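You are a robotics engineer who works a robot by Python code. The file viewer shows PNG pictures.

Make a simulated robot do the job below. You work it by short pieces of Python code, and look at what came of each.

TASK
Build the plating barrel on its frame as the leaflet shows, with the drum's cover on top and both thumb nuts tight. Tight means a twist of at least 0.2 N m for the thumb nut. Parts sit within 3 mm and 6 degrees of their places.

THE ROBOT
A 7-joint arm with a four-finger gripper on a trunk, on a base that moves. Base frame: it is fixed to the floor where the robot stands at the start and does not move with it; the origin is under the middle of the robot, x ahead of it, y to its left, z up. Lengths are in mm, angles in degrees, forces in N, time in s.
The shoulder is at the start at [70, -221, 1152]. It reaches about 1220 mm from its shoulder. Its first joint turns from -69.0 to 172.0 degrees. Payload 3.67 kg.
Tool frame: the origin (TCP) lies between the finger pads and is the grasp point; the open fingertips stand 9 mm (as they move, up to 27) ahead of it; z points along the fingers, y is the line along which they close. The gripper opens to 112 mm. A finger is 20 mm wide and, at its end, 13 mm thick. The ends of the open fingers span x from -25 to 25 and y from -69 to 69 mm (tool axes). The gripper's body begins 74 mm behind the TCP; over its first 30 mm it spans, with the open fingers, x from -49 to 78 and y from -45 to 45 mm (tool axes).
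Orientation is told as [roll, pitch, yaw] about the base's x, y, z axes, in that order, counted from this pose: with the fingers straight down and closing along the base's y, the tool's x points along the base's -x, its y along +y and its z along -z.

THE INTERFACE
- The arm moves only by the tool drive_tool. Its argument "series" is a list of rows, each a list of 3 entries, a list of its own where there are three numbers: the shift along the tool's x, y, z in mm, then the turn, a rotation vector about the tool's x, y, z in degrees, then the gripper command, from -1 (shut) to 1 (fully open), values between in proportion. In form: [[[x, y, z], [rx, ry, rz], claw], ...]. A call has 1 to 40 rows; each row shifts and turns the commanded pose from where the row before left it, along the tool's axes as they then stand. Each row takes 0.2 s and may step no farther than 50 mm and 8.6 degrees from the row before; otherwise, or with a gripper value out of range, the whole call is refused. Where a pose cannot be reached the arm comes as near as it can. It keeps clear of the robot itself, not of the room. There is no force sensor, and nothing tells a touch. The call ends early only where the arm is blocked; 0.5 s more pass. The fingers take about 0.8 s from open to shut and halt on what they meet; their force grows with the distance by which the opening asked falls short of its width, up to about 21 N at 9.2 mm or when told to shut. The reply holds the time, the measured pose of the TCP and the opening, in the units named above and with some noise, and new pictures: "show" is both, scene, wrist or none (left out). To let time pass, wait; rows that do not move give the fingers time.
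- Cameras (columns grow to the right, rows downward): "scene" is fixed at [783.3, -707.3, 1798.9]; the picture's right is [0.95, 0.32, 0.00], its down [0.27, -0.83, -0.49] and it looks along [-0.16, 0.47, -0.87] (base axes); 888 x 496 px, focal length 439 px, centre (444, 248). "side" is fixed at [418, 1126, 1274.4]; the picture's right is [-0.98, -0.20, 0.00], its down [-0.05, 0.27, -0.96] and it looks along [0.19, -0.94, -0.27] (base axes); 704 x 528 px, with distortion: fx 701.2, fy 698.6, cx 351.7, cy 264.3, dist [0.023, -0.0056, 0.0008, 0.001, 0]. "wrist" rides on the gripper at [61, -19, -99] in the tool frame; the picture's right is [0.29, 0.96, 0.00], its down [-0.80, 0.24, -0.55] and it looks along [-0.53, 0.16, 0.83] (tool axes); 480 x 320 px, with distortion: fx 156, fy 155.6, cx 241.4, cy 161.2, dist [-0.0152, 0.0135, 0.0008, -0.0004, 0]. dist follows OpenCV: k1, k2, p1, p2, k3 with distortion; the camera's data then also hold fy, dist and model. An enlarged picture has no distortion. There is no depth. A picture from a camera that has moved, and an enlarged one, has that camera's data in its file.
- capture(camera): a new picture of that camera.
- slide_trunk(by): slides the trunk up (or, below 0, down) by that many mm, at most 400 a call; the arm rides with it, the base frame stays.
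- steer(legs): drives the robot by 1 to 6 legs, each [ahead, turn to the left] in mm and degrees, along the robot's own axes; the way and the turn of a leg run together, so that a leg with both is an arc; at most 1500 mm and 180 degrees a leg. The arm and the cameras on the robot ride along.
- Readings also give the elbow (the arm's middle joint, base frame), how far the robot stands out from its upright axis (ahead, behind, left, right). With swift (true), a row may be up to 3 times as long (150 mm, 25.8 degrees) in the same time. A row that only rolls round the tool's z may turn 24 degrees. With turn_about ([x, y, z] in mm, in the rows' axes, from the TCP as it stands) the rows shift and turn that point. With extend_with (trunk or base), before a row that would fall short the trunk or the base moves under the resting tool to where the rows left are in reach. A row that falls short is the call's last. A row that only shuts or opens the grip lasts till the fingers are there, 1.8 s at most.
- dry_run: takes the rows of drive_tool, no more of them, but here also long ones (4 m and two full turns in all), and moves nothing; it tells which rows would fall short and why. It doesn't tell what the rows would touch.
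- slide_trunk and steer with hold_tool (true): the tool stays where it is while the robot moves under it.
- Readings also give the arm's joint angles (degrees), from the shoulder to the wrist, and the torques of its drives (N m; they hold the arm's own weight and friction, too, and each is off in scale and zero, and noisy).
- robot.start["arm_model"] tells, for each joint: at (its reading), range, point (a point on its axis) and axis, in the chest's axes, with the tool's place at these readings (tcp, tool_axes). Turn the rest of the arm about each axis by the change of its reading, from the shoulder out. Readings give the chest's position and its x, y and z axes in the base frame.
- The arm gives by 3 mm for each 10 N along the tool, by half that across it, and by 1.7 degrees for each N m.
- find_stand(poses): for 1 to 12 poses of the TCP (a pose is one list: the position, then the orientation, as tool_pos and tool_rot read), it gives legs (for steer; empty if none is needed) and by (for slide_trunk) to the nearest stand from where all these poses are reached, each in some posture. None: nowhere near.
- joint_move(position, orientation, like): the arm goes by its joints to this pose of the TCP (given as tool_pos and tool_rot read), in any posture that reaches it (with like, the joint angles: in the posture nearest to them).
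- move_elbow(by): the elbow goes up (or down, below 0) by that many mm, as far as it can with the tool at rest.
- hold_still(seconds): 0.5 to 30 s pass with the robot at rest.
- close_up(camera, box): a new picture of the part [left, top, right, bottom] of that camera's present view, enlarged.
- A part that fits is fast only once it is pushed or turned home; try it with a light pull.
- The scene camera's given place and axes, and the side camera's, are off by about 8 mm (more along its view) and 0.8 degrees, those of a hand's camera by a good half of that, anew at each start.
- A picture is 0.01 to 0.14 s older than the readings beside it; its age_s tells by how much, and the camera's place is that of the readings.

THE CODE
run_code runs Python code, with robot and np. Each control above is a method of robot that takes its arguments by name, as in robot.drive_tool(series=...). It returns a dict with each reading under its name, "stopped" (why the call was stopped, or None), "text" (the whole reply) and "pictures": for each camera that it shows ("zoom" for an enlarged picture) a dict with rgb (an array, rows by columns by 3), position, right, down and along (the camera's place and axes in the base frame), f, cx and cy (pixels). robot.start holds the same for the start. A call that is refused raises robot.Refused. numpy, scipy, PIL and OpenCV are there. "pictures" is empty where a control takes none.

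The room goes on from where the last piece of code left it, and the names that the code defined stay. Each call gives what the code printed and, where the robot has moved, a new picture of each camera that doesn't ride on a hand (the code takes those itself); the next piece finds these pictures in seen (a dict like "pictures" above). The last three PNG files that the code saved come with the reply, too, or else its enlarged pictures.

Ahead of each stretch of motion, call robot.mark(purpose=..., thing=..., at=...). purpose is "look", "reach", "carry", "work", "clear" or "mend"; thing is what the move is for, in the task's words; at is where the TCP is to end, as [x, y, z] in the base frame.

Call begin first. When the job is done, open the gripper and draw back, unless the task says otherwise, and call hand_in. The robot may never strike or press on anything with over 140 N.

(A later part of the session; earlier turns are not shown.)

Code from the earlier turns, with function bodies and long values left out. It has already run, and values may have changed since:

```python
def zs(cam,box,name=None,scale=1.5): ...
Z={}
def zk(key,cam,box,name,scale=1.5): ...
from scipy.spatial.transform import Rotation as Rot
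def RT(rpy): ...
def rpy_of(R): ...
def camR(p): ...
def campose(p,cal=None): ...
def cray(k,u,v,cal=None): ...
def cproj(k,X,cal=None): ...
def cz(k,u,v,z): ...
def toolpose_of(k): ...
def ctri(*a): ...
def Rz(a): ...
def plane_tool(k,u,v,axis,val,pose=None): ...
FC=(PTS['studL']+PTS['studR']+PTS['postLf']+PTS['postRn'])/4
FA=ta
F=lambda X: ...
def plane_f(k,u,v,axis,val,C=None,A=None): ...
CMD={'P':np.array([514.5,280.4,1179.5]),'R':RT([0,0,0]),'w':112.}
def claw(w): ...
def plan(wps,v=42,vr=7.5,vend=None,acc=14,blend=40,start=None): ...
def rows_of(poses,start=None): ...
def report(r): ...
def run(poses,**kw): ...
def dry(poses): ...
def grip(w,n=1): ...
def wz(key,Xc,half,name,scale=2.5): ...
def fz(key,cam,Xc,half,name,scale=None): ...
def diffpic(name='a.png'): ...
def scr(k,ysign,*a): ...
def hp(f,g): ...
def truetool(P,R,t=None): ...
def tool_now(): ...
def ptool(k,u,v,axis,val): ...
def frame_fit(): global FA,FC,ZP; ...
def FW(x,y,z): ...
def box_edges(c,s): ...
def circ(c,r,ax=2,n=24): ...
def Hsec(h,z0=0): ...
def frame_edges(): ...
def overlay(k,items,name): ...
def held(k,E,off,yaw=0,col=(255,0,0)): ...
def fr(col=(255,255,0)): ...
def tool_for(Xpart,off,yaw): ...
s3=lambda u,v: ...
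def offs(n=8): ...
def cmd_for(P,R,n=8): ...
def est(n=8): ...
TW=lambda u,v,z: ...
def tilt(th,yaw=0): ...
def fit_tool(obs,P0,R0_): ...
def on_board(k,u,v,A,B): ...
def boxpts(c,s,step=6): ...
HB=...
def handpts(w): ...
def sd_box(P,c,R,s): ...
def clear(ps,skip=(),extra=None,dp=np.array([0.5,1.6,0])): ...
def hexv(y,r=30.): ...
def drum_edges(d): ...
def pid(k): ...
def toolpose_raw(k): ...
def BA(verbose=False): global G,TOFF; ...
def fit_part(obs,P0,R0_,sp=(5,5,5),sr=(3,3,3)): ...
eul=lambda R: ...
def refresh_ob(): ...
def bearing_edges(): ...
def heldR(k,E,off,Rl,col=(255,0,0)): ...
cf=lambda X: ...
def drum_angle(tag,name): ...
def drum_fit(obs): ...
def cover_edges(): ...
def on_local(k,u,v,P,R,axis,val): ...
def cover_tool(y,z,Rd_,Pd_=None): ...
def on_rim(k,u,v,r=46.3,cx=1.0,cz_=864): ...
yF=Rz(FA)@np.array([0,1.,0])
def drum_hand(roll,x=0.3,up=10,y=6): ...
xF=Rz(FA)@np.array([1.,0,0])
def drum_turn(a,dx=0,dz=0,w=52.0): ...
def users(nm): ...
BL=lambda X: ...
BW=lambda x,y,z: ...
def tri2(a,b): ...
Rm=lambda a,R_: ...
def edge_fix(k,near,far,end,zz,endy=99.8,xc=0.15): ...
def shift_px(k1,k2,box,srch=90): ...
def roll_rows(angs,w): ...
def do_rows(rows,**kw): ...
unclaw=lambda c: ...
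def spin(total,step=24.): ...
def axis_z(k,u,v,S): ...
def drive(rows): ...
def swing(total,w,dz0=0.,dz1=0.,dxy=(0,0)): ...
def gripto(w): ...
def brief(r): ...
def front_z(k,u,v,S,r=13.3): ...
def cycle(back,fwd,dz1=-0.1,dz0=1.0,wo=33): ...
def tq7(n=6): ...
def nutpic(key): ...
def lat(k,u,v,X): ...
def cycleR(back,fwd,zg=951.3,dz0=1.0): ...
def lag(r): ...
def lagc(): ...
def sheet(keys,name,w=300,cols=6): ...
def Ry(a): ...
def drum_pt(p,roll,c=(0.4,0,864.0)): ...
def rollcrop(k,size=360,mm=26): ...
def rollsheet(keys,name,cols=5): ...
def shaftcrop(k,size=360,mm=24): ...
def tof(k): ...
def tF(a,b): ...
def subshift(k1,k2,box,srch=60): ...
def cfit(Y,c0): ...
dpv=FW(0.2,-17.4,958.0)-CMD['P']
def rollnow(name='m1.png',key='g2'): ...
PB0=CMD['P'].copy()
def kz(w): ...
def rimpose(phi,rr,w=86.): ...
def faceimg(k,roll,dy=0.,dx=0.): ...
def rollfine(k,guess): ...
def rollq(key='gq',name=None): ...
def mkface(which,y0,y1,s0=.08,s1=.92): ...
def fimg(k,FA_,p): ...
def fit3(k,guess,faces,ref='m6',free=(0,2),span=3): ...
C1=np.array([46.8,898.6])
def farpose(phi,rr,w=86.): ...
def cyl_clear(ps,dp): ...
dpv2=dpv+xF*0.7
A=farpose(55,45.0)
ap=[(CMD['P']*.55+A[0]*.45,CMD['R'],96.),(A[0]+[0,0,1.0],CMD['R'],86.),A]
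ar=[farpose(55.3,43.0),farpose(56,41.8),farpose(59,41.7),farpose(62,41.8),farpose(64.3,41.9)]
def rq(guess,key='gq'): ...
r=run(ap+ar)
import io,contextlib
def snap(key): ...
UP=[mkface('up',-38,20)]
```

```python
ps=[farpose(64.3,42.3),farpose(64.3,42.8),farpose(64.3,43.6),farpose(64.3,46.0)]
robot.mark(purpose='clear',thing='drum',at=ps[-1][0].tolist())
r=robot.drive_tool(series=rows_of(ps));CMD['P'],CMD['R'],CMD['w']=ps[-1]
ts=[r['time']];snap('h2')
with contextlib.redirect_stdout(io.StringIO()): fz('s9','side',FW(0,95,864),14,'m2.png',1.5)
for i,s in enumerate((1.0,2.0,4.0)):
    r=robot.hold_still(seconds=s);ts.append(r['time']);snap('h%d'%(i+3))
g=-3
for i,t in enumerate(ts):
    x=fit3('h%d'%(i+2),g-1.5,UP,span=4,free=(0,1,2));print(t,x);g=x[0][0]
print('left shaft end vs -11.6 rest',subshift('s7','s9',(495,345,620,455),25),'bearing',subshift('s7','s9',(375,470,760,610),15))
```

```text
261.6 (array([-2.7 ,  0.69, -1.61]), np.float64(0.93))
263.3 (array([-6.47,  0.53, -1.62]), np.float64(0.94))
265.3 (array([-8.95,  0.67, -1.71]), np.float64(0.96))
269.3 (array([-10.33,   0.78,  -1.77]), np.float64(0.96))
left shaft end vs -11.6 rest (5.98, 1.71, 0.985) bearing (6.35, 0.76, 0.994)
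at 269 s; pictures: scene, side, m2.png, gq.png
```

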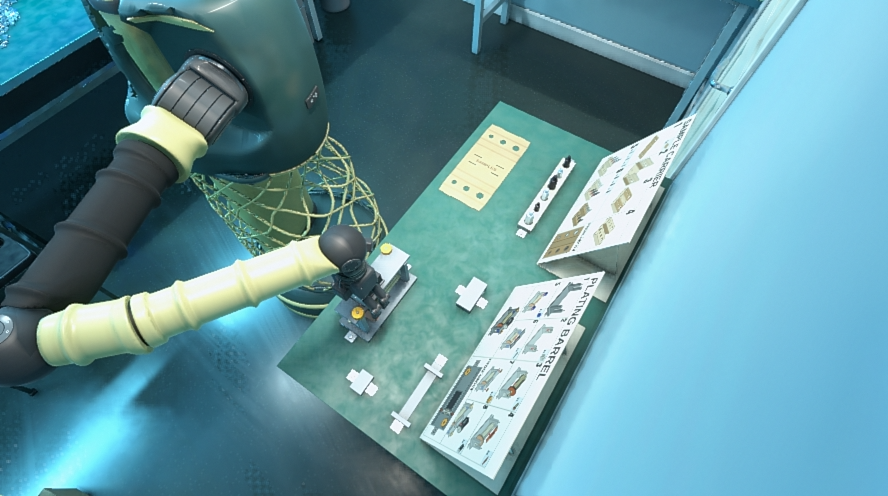

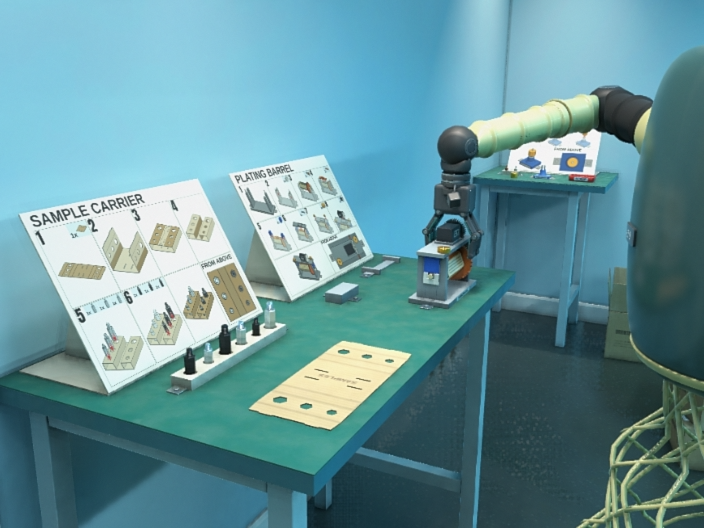

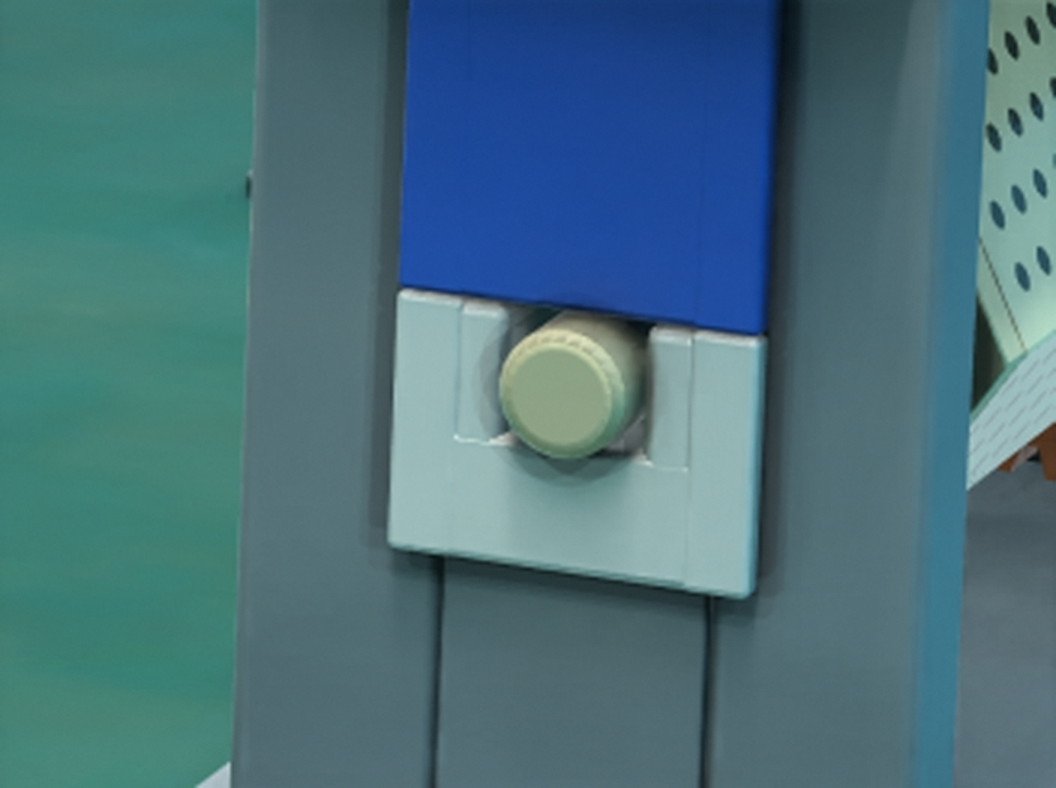

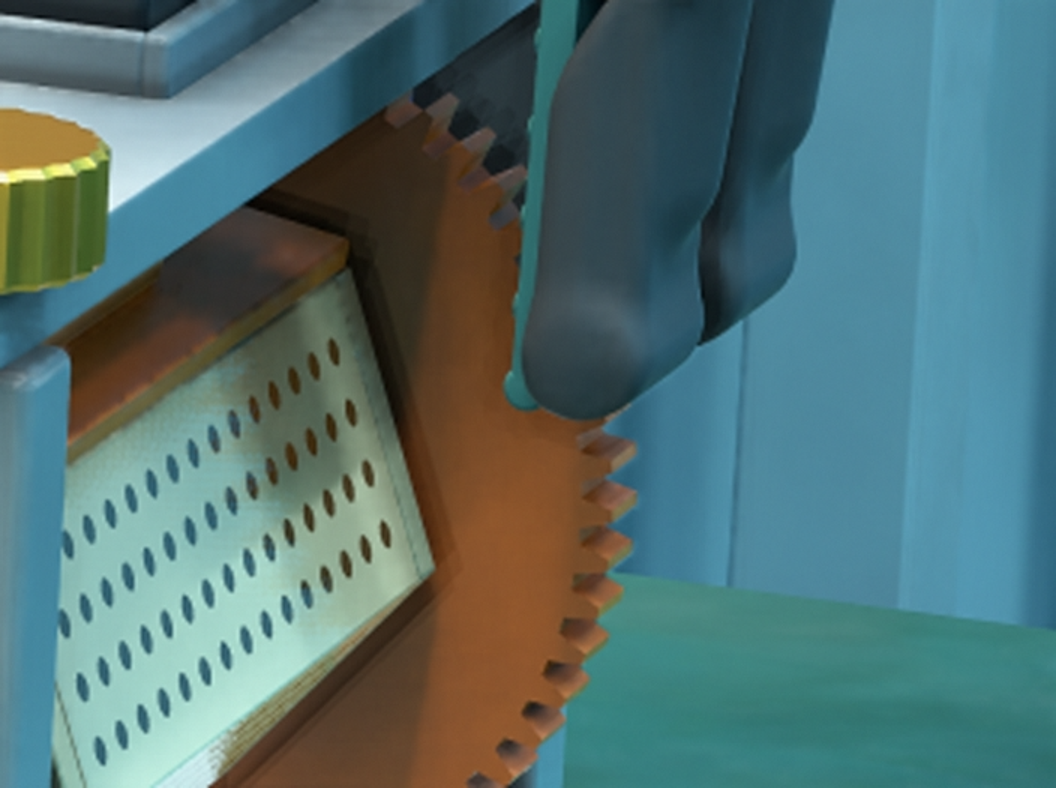

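```python
snap('h6');print(fit3('h6',-10.4,UP,span=1,free=(0,1,2)))
with contextlib.redirect_stdout(io.StringIO()): fz('s10','side',FW(0,95,864),14,'m2.png',1.5)
print('left shaft end -2.7 -> now',subshift('s9','s10',(500,345,625,455),25),'bearing',subshift('s9','s10',(380,470,765,610),15))
AX=-1.15
def farpose(phi,rr,w=86.):
    c=np.array([AX+rr*np.sin(np.radians(phi)),864+rr*np.cos(np.radians(phi))])-C1+np.array([-(w-78)/2,kz(w)-kz(78)])
    return (PB0+xF*c[0]+np.array([0,0,c[1]]),CMD['R'],w)
ar=[farpose(64.3,43.6),farpose(64.6,42.3),farpose(68,42.2),farpose(71.8,42.2)]
wg=2*42.2*np.sin(np.radians(71.8))-1.0;print('grip width',wg)
gp=farpose(71.8,42.2,wg);print([F(p[0]) for p in ar+[gp]])
print(cyl_clear(ar+[gp,(ar[-1][0],gp[1],wg),(gp[0],gp[1],86.)],dpv2))
clear(ar+[gp],dp=dpv2,skip=('gearF','pinion','pinion2'))
print('HB z range',HB[:,2].min(),HB[:,2].max())
```

```text
(array([-10.32,   0.78,  -1.78]), np.float64(0.96))
left shaft end -2.7 -> now (1.15, 0.28, 0.989) bearing (0.02, 0.01, 1.0)
grip width 79.17764114868068
[array([ -6.19, -38.25, 903.47]), array([ -7.26, -38.25, 902.71]), array([ -6.35, -38.25, 900.37]), array([ -5.39, -38.25, 897.74]), array([ -1.98, -38.25, 899.59])]
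[(np.float64(4.2), np.float64(10.2), np.float64(1.0)), (np.float64(2.9), np.float64(10.9), np.float64(-0.3)), (np.float64(2.8), np.float64(9.2), np.float64(-0.5)), (np.float64(2.0), np.float64(7.4), np.float64(-0.7)), (np.float64(4.3), np.float64(1.0), np.float64(-0.7)), (np.float64(0.5), np.float64(3.6), np.float64(-3.9)), (np.float64(5.9), np.float64(4.8), np.float64(3.2))]
clear {'postsR': (8.2, 1), 'studR': (17.4, 1), 'drumF': (6.2, 1), 'coverF': (20.9, 1), 'motor': (6.1, 2), 'bridgeF': (6.6, 1), 'rimF': (15.2, 1), 'nutR': (3.1, 1)}
HB z range -261.0 -75.5
at 269 s; pictures: gq.png, m2.png
```

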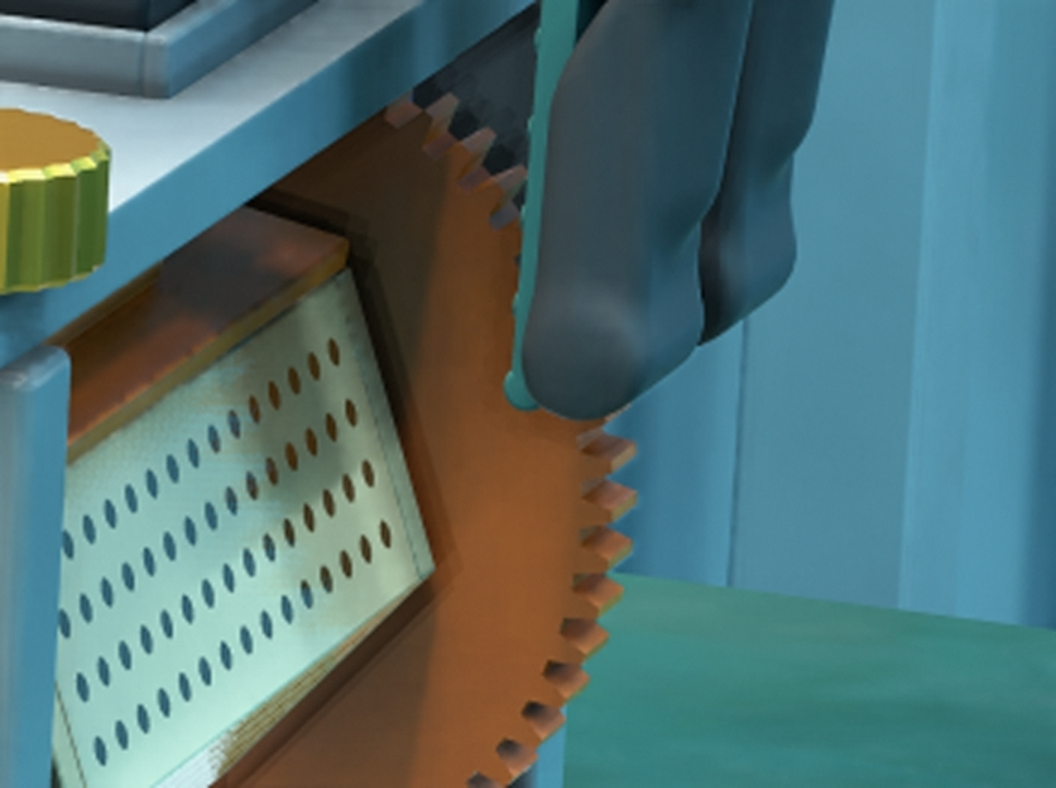

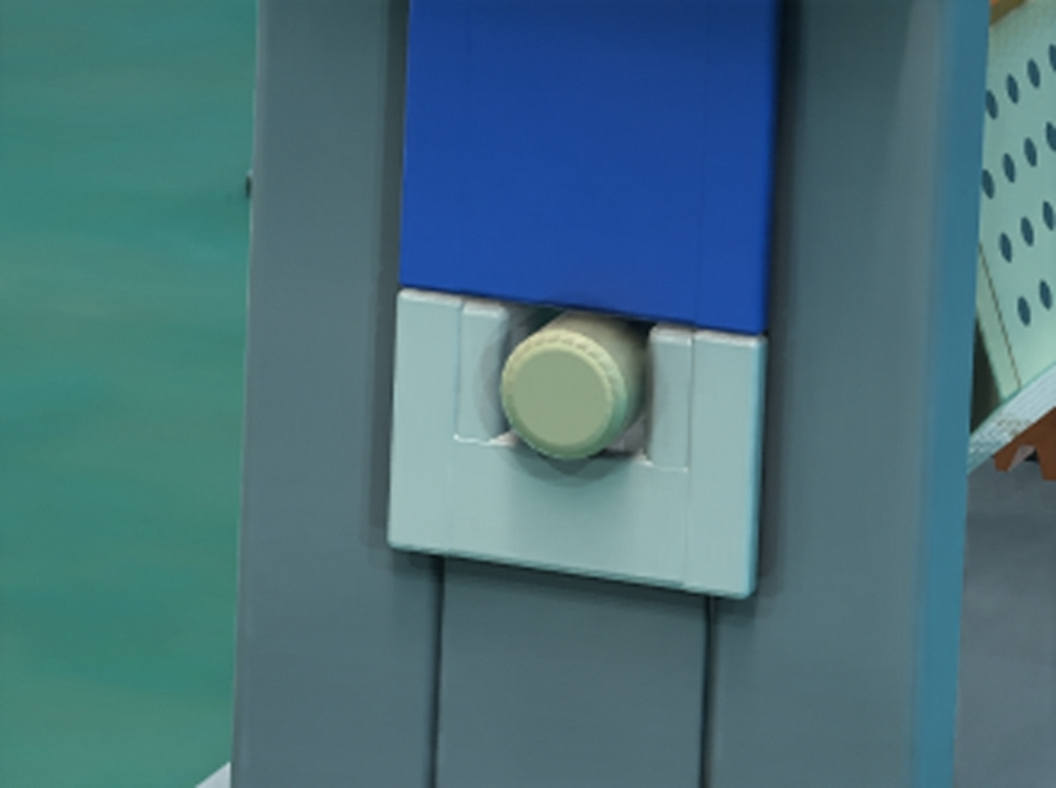

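```python
ts=[]
for i,s in enumerate((4.0,8.0)):
    r=robot.hold_still(seconds=s);ts.append(r['time']);snap('i%d'%i)
for i,t in enumerate(ts): print(t,fit3('i%d'%i,-10.5,UP,span=1,free=(0,1,2)))
print('earlier rest',fit3('g7',-11.6,UP,span=1,free=(0,1,2)))
```

```text
273.3 (array([-10.32,   0.79,  -1.78]), np.float64(0.96))
281.3 (array([-10.33,   0.78,  -1.78]), np.float64(0.96))
earlier rest (array([-11.62,   0.37,  -0.98]), np.float64(0.96))
at 281 s; pictures: scene, side, gq.png
```

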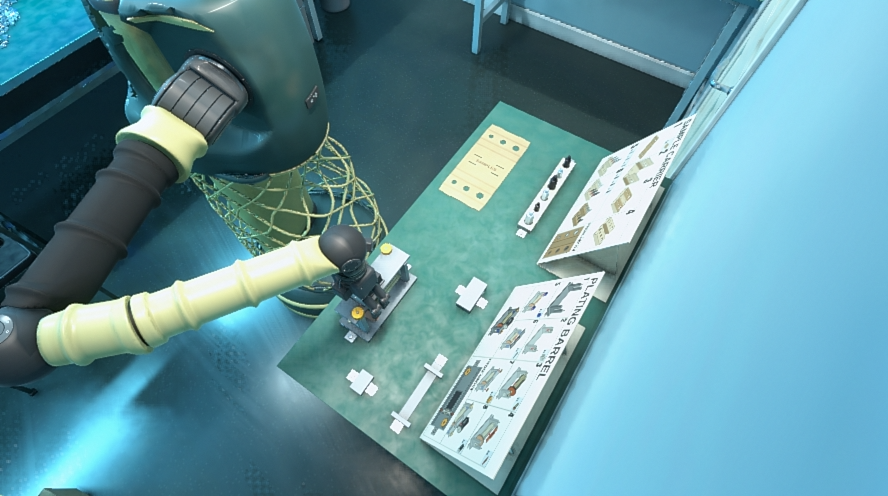

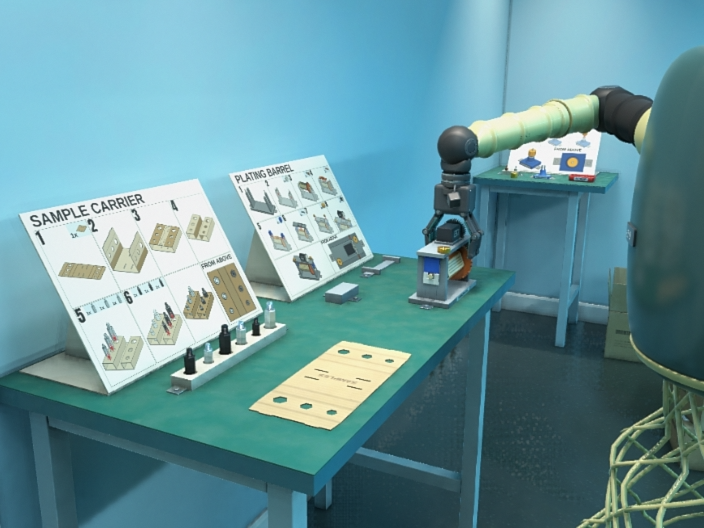

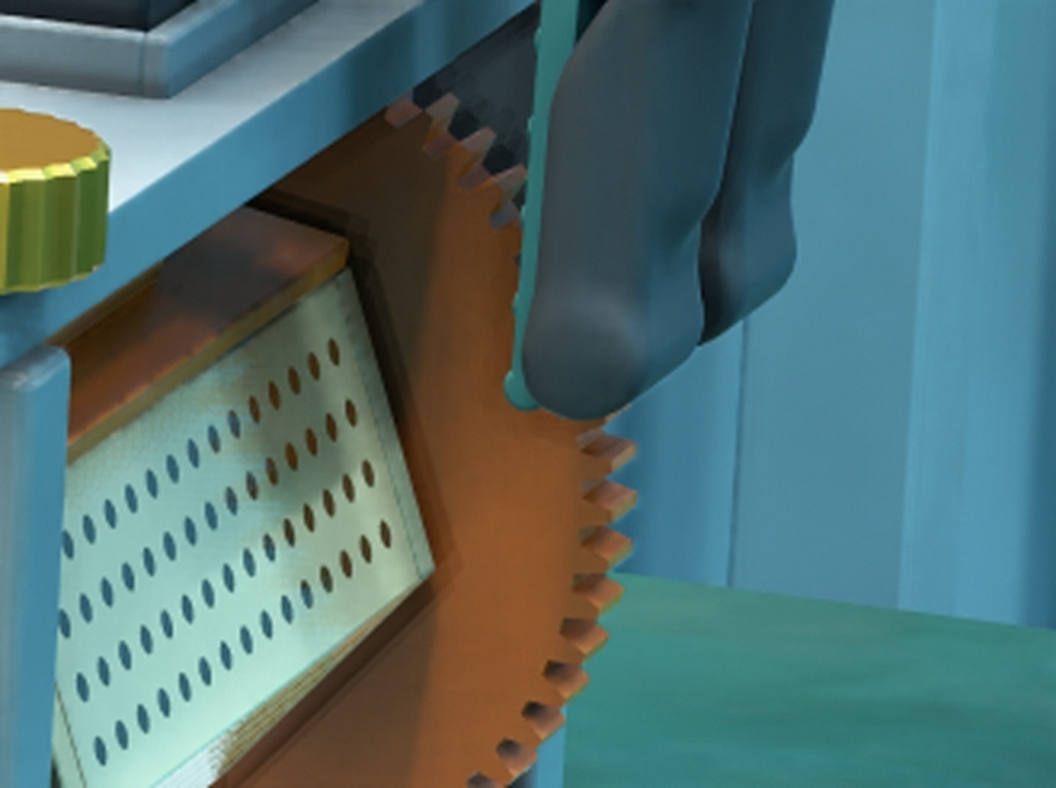

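```python
ar=[farpose(64.0,45.0,82.),farpose(64.3,43.2,82.),farpose(64.6,42.4,82.),farpose(68,42.3,82.),farpose(72,42.3,82.)]
wg=78.6;gp=farpose(72,42.3,wg)
ps=ar+[(gp[0],gp[1],82.)]
print(cyl_clear(ar+[gp],dpv2))
robot.mark(purpose='mend',thing='drum',at=gp[0].tolist())
ps[-1]=(gp[0],gp[1],82.);ps.append((gp[0],gp[1],70.));ps.append((gp[0],gp[1],70.))
r=robot.drive_tool(series=rows_of(ps));CMD['P'],CMD['R'],CMD['w']=ps[-1]
snap('j0')
with contextlib.redirect_stdout(io.StringIO()):
    fz('s11','side',FW(0,95,864),14,'m2.png',1.5);fz('m24','side',FW(0,-15,925),36,'m3.png',1.8)
brief(r)
print(fit3('j0',-3,UP,span=3,free=(0,1,2)))
print('left shaft end',subshift('s10','s11',(500,345,625,455),25),'bearing',subshift('s10','s11',(380,470,765,610),15))
print('motor',subshift('m22','m24',(730,330,830,480),20),'pinion',subshift('m22','m24',(640,140,820,200),20))
```

```text
[(np.float64(6.5), np.float64(5.9), np.float64(2.4)), (np.float64(4.7), np.float64(6.8), np.float64(0.6)), (np.float64(3.9), np.float64(7.1), np.float64(-0.2)), (np.float64(3.9), np.float64(5.4), np.float64(-0.4)), (np.float64(3.4), np.float64(3.4), np.float64(-0.6)), (np.float64(4.6), np.float64(0.2), np.float64(-0.6))]
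t 283.4 pos [496.1, -409.3, 898.0] rot [-0.2, 0.0, -105.1] open 80.9 q7 -27.3 tq [18.79, -23.22, 15.88, 0.62, 0.75, 0.3, -0.06] cmd [ 494.44 -409.47  899.63] [  -0.15    0.   -105.3 ]
(array([-3.81,  0.48, -1.66]), np.float64(0.92))
left shaft end (-0.36, -0.8, 0.987) bearing (0.23, -0.16, 0.999)
motor (0.02, -0.0, 0.985) pinion (-0.27, -0.39, 0.988)
at 283 s; pictures: scene, side, gq.png, m2.png, m3.png
```

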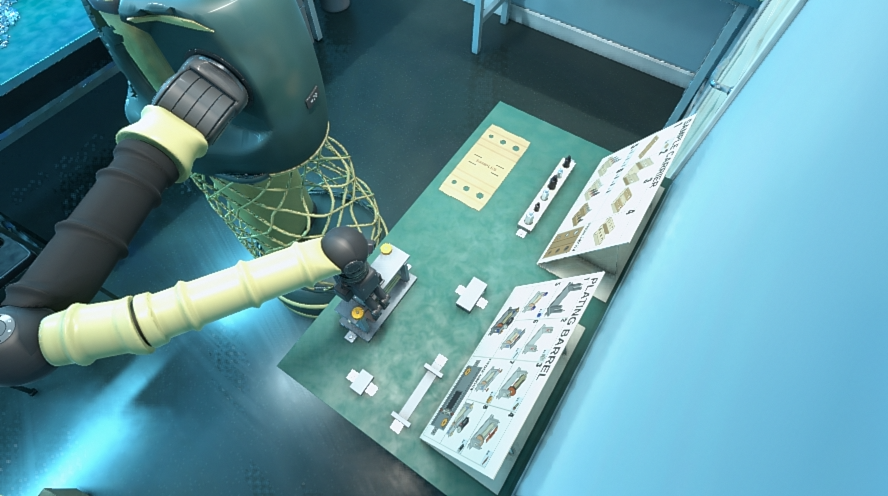

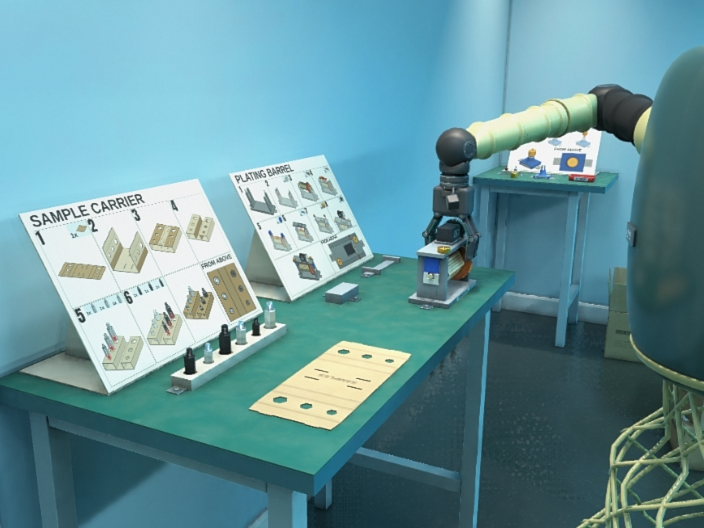

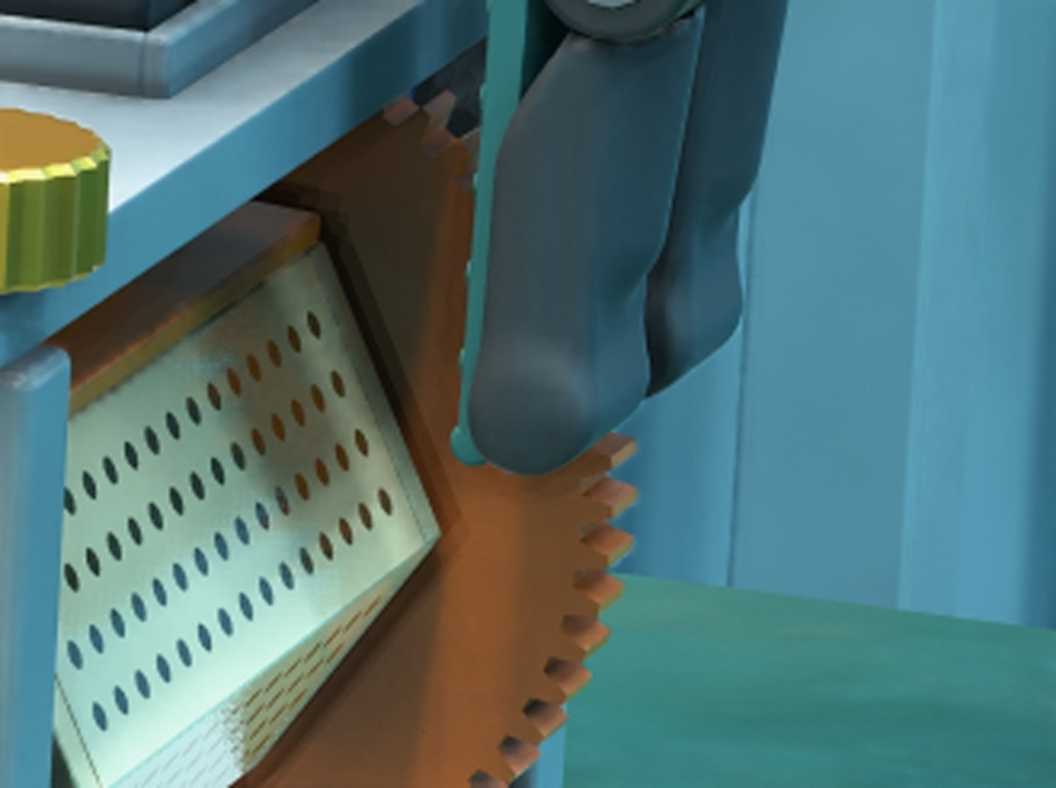

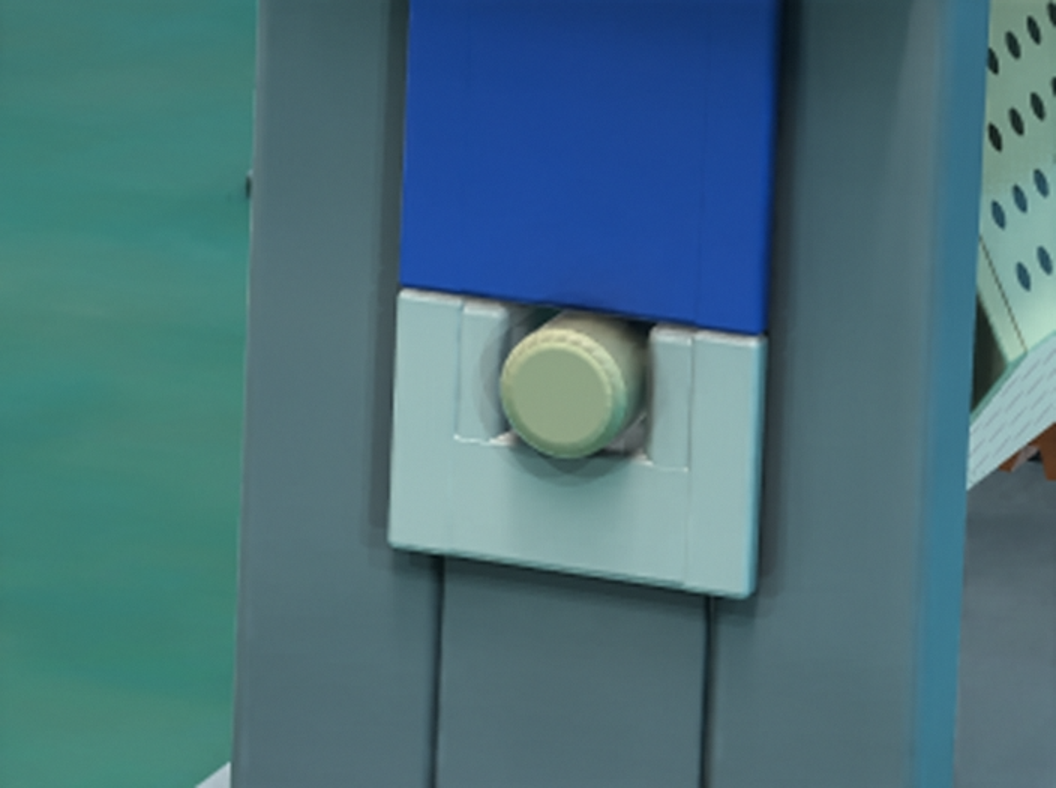

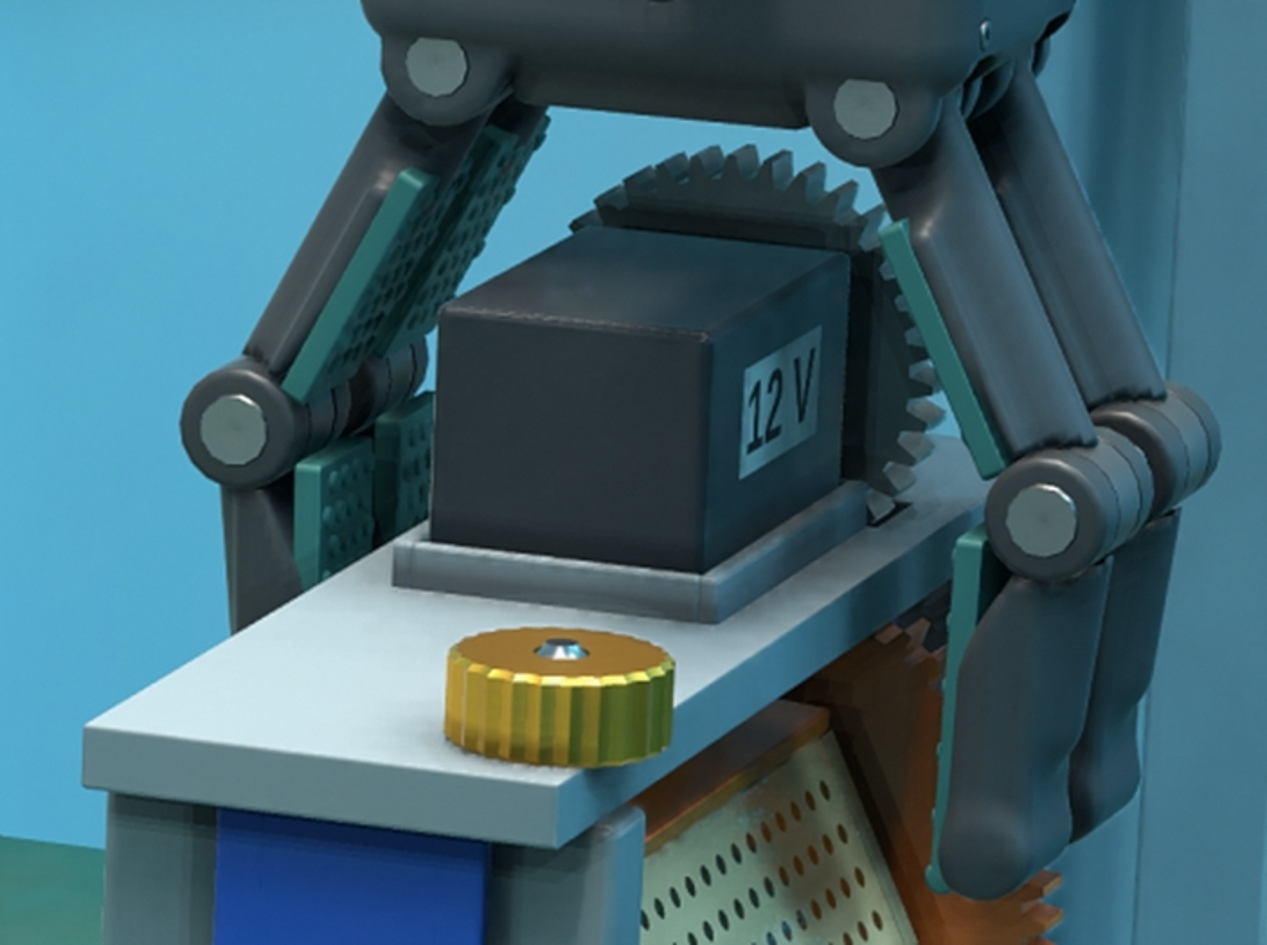

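```python
def about_axis(P,R,deg,c):
    Q=Rot.from_rotvec(np.radians(deg)*yF).as_matrix();return c+Q@(P-c),Q@R
axc=FW(-1.3,-53,864)-dpv2
Pa,Ra=about_axis(CMD['P'],CMD['R'],1.5,axc);Pdown=Pa.copy()
ps=[(Pa*.5+CMD['P']*.5+[0,0,.8],about_axis(CMD['P'],CMD['R'],.75,axc)[1],70.),(Pa+[0,0,1.6],Ra,70.)]
print(cyl_clear([(ps[-1][0],Ra,81.)],dpv2))
robot.mark(purpose='mend',thing='drum',at=ps[-1][0].tolist())
r=robot.drive_tool(series=rows_of(ps));CMD['P'],CMD['R'],CMD['w']=ps[-1]
snap('j1')
with contextlib.redirect_stdout(io.StringIO()):
    fz('s12','side',FW(0,95,864),14,'m2.png',1.5);fz('m24','side',FW(0,-15,925),36,'m3.png',1.8)
brief(r)
print('left shaft end',subshift('s11','s12',(500,345,625,455),25),'bearing',subshift('s11','s12',(380,470,765,610),15),'keeper',subshift('s11','s12',(380,180,790,335),15))
print('motor',subshift('m22','m24',(730,330,830,480),20),'pinion',subshift('m22','m24',(640,140,820,200),20))
print('finger',subshift('j0','j1',(445,400,570,478),40),'vertex',subshift('j0','j1',(400,505,460,575),40),'teeth',subshift('j0','j1',(540,570,640,740),24))
```

```text
[(np.float64(5.8), np.float64(2.2), np.float64(1.3))]
t 284.2 pos [497.0, -409.8, 898.5] rot [-1.6, 0.0, -105.0] open 80.9 q7 -27.9 tq [19.92, -24.09, 17.23, 0.84, 0.65, 0.41, 0.09] cmd [ 495.33 -409.71  901.2 ] [  -1.65   -0.01 -105.3 ]
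left shaft end (1.29, -1.14, 0.987) bearing (0.31, -0.2, 0.997) keeper (0.12, -0.31, 0.996)
motor (0.03, 0.01, 0.989) pinion (-0.52, 0.22, 0.974)
finger (-2.57, -17.45, 0.95) vertex (2.78, -11.68, 0.993) teeth (5.16, -15.67, 0.966)
at 284 s; pictures: scene, side, gq.png, m2.png, m3.png
```

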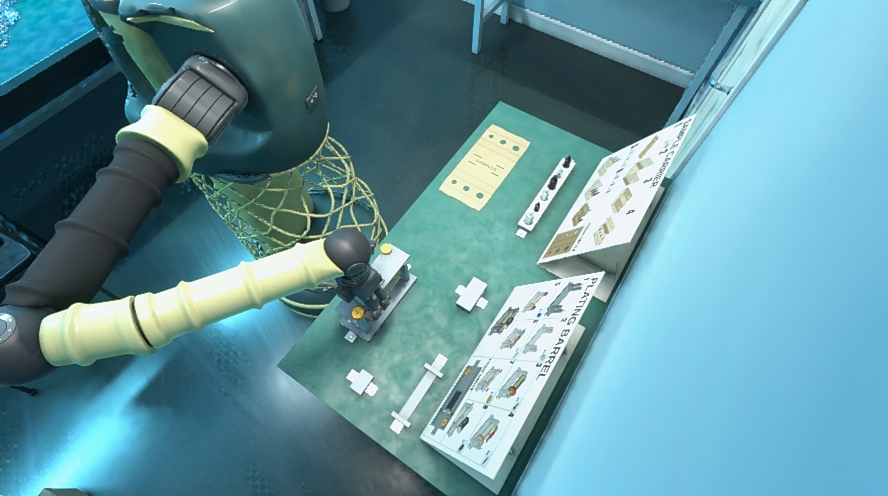

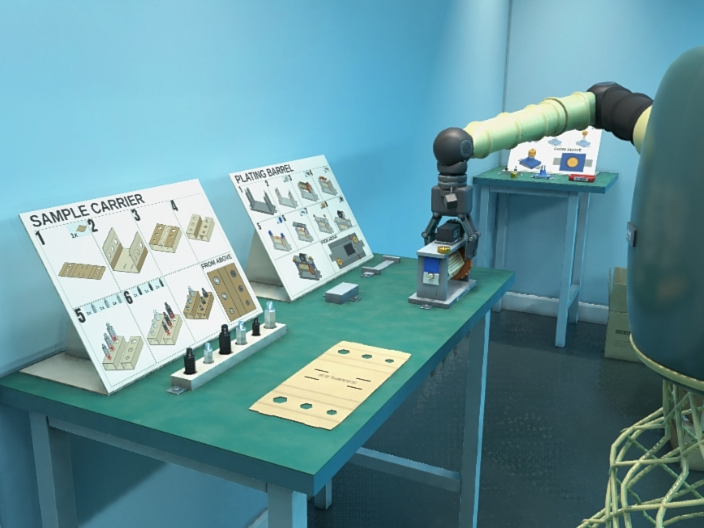

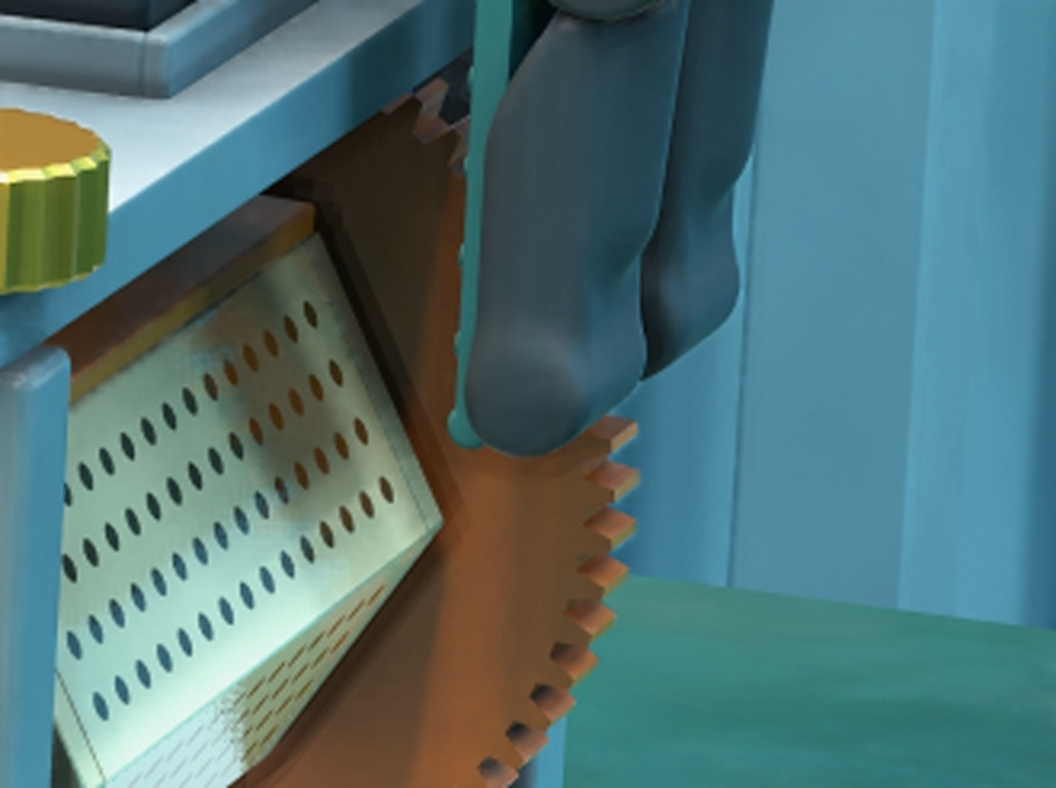

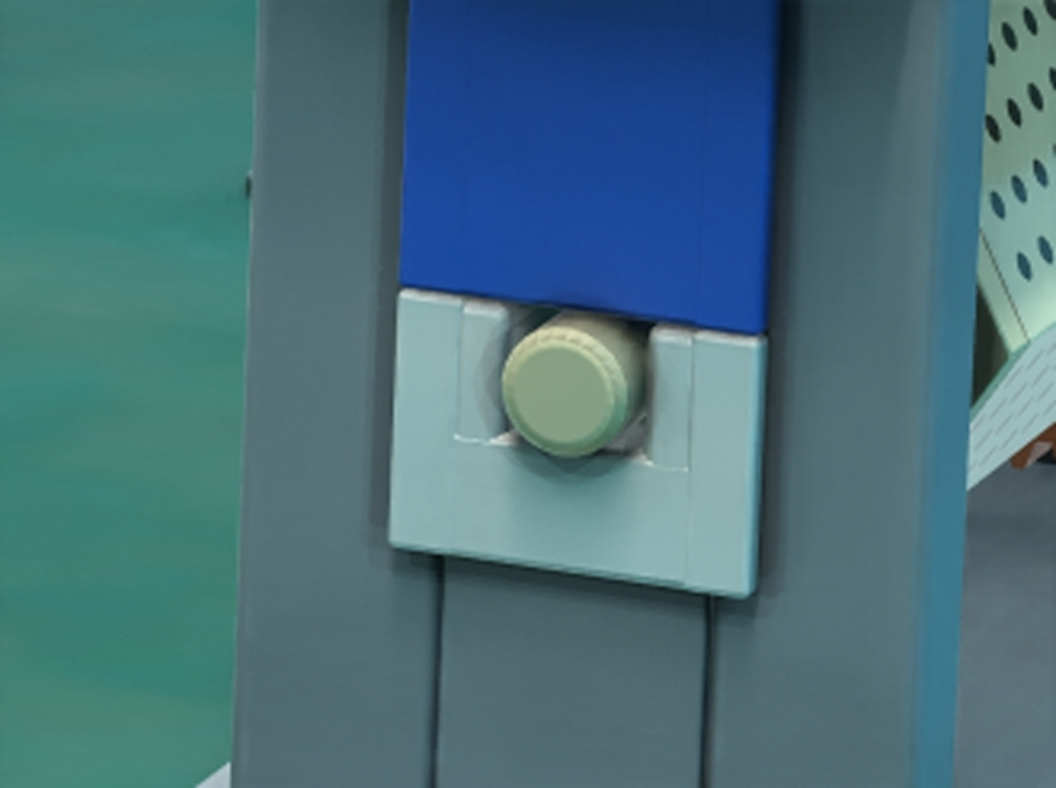

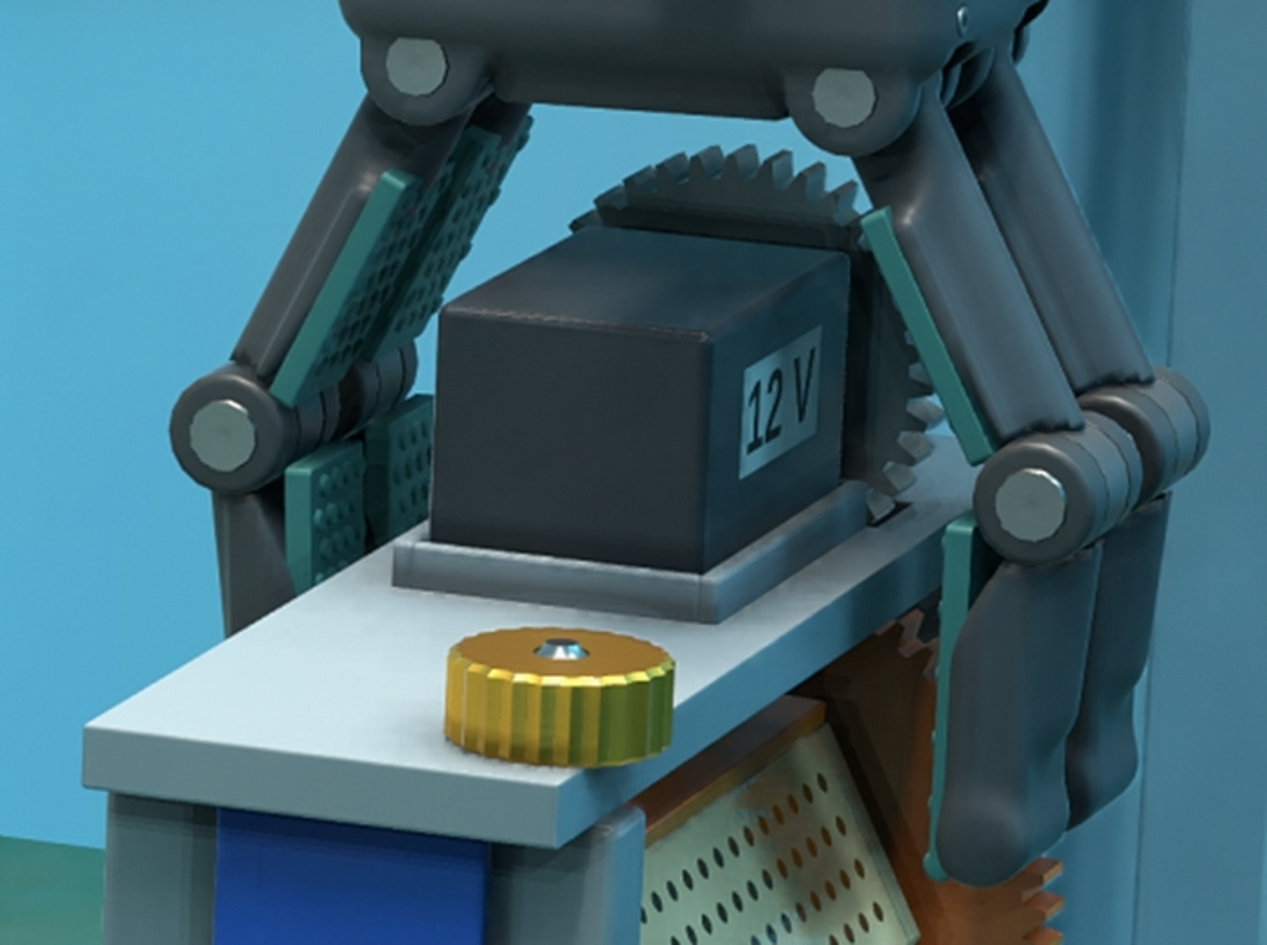

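```python
ps=[(CMD['P']+[0,0,0.9],CMD['R'],70.),(CMD['P']+[0,0,1.8],CMD['R'],70.)]
robot.mark(purpose='mend',thing='drum',at=ps[-1][0].tolist())
r=robot.drive_tool(series=rows_of(ps));CMD['P'],CMD['R'],CMD['w']=ps[-1]
snap('j2')
with contextlib.redirect_stdout(io.StringIO()):
    fz('s13','side',FW(0,95,864),14,'m2.png',1.5)
brief(r)
print('left shaft end',subshift('s11','s13',(500,345,625,455),25),'bearing',subshift('s11','s13',(380,470,765,610),15),'keeper',subshift('s11','s13',(380,180,790,335),15))
print('finger',subshift('j1','j2',(445,380,570,460),40),'vertex',subshift('j1','j2',(400,495,460,565),30),'teeth',subshift('j1','j2',(540,560,640,730),24))
```

```text
t 284.9 pos [496.0, -410.6, 900.8] rot [-1.6, 0.0, -105.0] open 80.9 q7 -27.8 tq [20.76, -23.75, 18.08, 0.09, 0.68, 0.3, 0.05] cmd [ 495.33 -409.71  903.  ] [  -1.65   -0.01 -105.3 ]
left shaft end (0.17, -1.85, 0.982) bearing (0.02, -0.02, 0.998) keeper (-0.48, -0.6, 0.991)
finger (-1.55, -7.17, 0.979) vertex (-0.94, -5.44, 0.997) teeth (0.09, -6.58, 0.992)
at 285 s; pictures: scene, side, gq.png, m2.png
```

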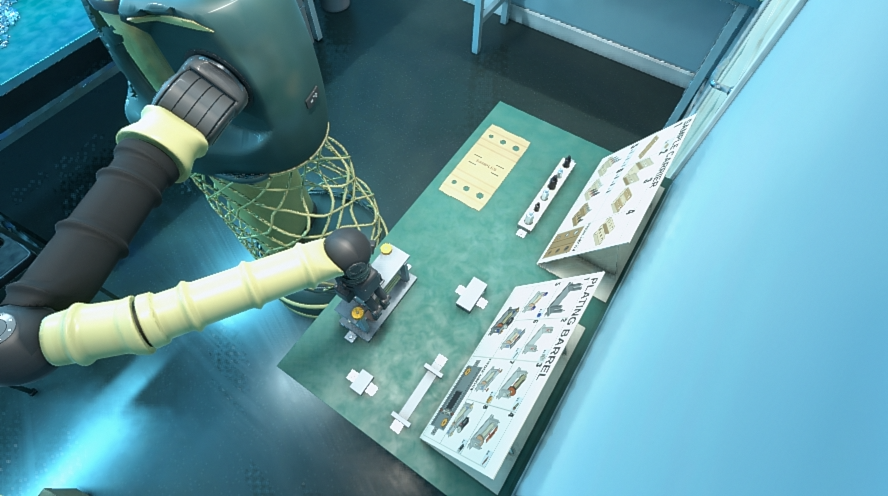

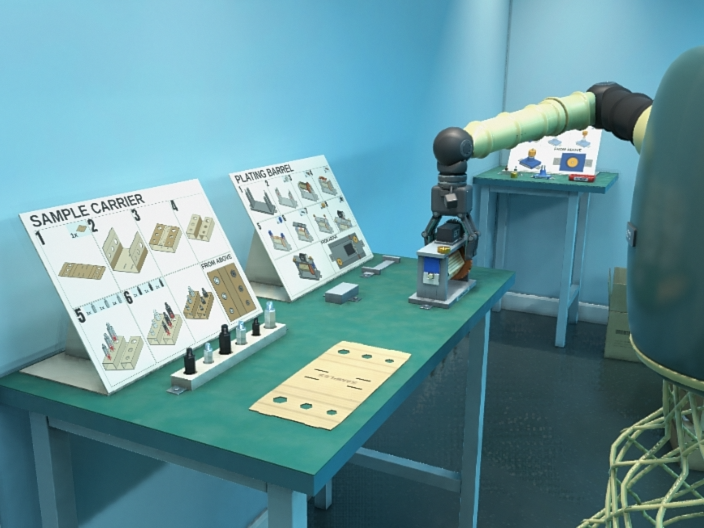

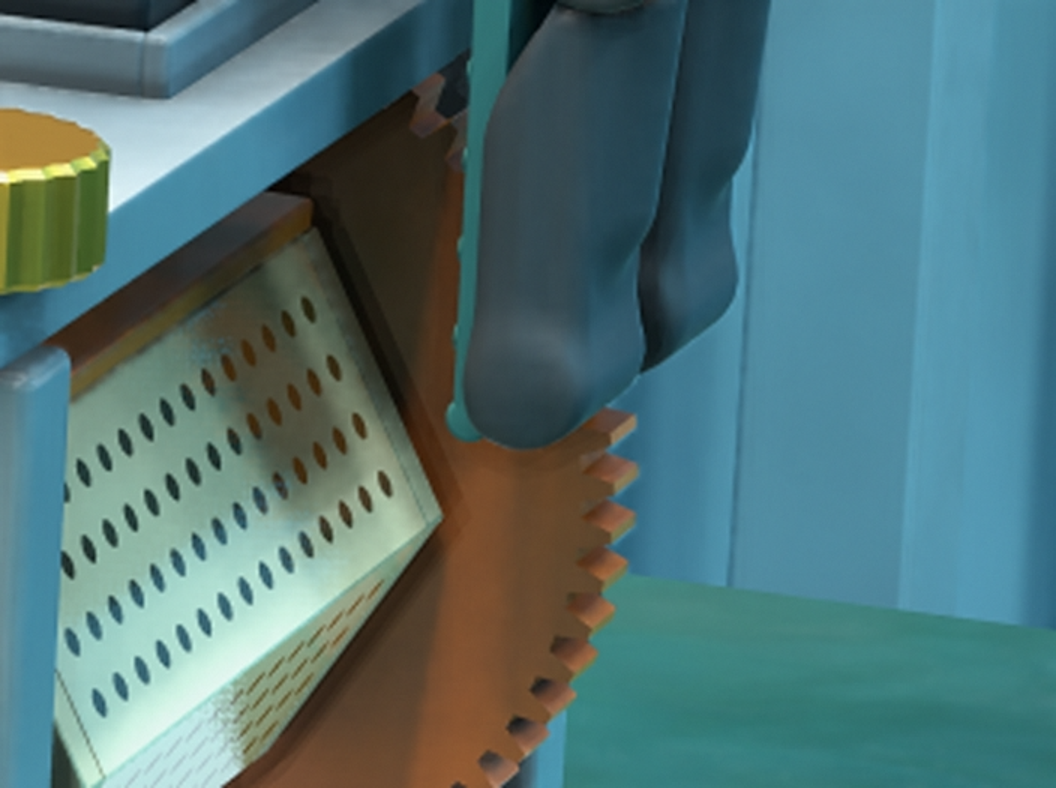

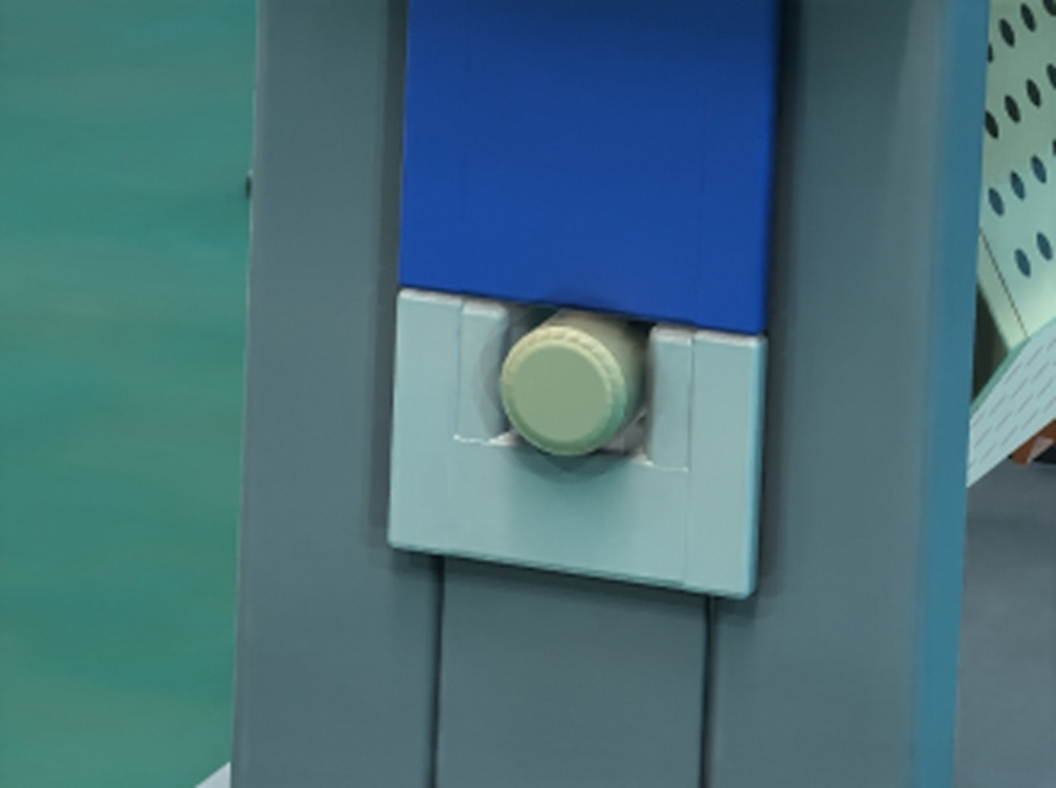

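```python
def about_x(P,R,deg,c):
    Q=Rot.from_rotvec(np.radians(deg)*xF).as_matrix();return c+Q@(P-c),Q@R
Rlev=CMD['R'].copy();Plev=CMD['P'].copy()
Pb,Rb=about_x(CMD['P'],CMD['R'],0.5,axc+[0,0,13]);ps=[(Pb+[0,0,1.0],Rb,70.)]
robot.mark(purpose='mend',thing='drum',at=ps[-1][0].tolist())
r=robot.drive_tool(series=rows_of(ps));CMD['P'],CMD['R'],CMD['w']=ps[-1]
snap('j3')
with contextlib.redirect_stdout(io.StringIO()):
    fz('s14','side',FW(0,95,864),14,'m2.png',1.5)
brief(r)
print('left shaft end',subshift('s11','s14',(500,345,625,455),25),'bearing',subshift('s11','s14',(380,470,765,610),15),'keeper',subshift('s11','s14',(380,180,790,335),15))
print('finger',subshift('j2','j3',(445,375,570,452),40),'vertex',subshift('j2','j3',(400,490,460,560),30),'teeth',subshift('j2','j3',(540,555,640,725),24),'bridge',subshift('j0','j3',(0,120,130,290),10))
```

```text
t 285.7 pos [495.7, -410.6, 900.1] rot [-1.6, 1.0, -105.2] open 80.4 q7 -28.5 tq [21.14, -24.59, 18.87, -0.33, 0.12, 0.59, 0.0] cmd [ 495.27 -409.93  904.13] [  -1.65    0.49 -105.3 ]
left shaft end (1.13, -11.02, 0.898) bearing (0.19, -0.75, 0.995) keeper (-1.16, -2.59, 0.91)
finger (-0.44, -13.72, 0.979) vertex (0.66, -5.44, 0.996) teeth (1.21, -5.76, 0.987) bridge (0.0, 0.0, 0.999)
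at 286 s; pictures: scene, side, gq.png, m2.png
```

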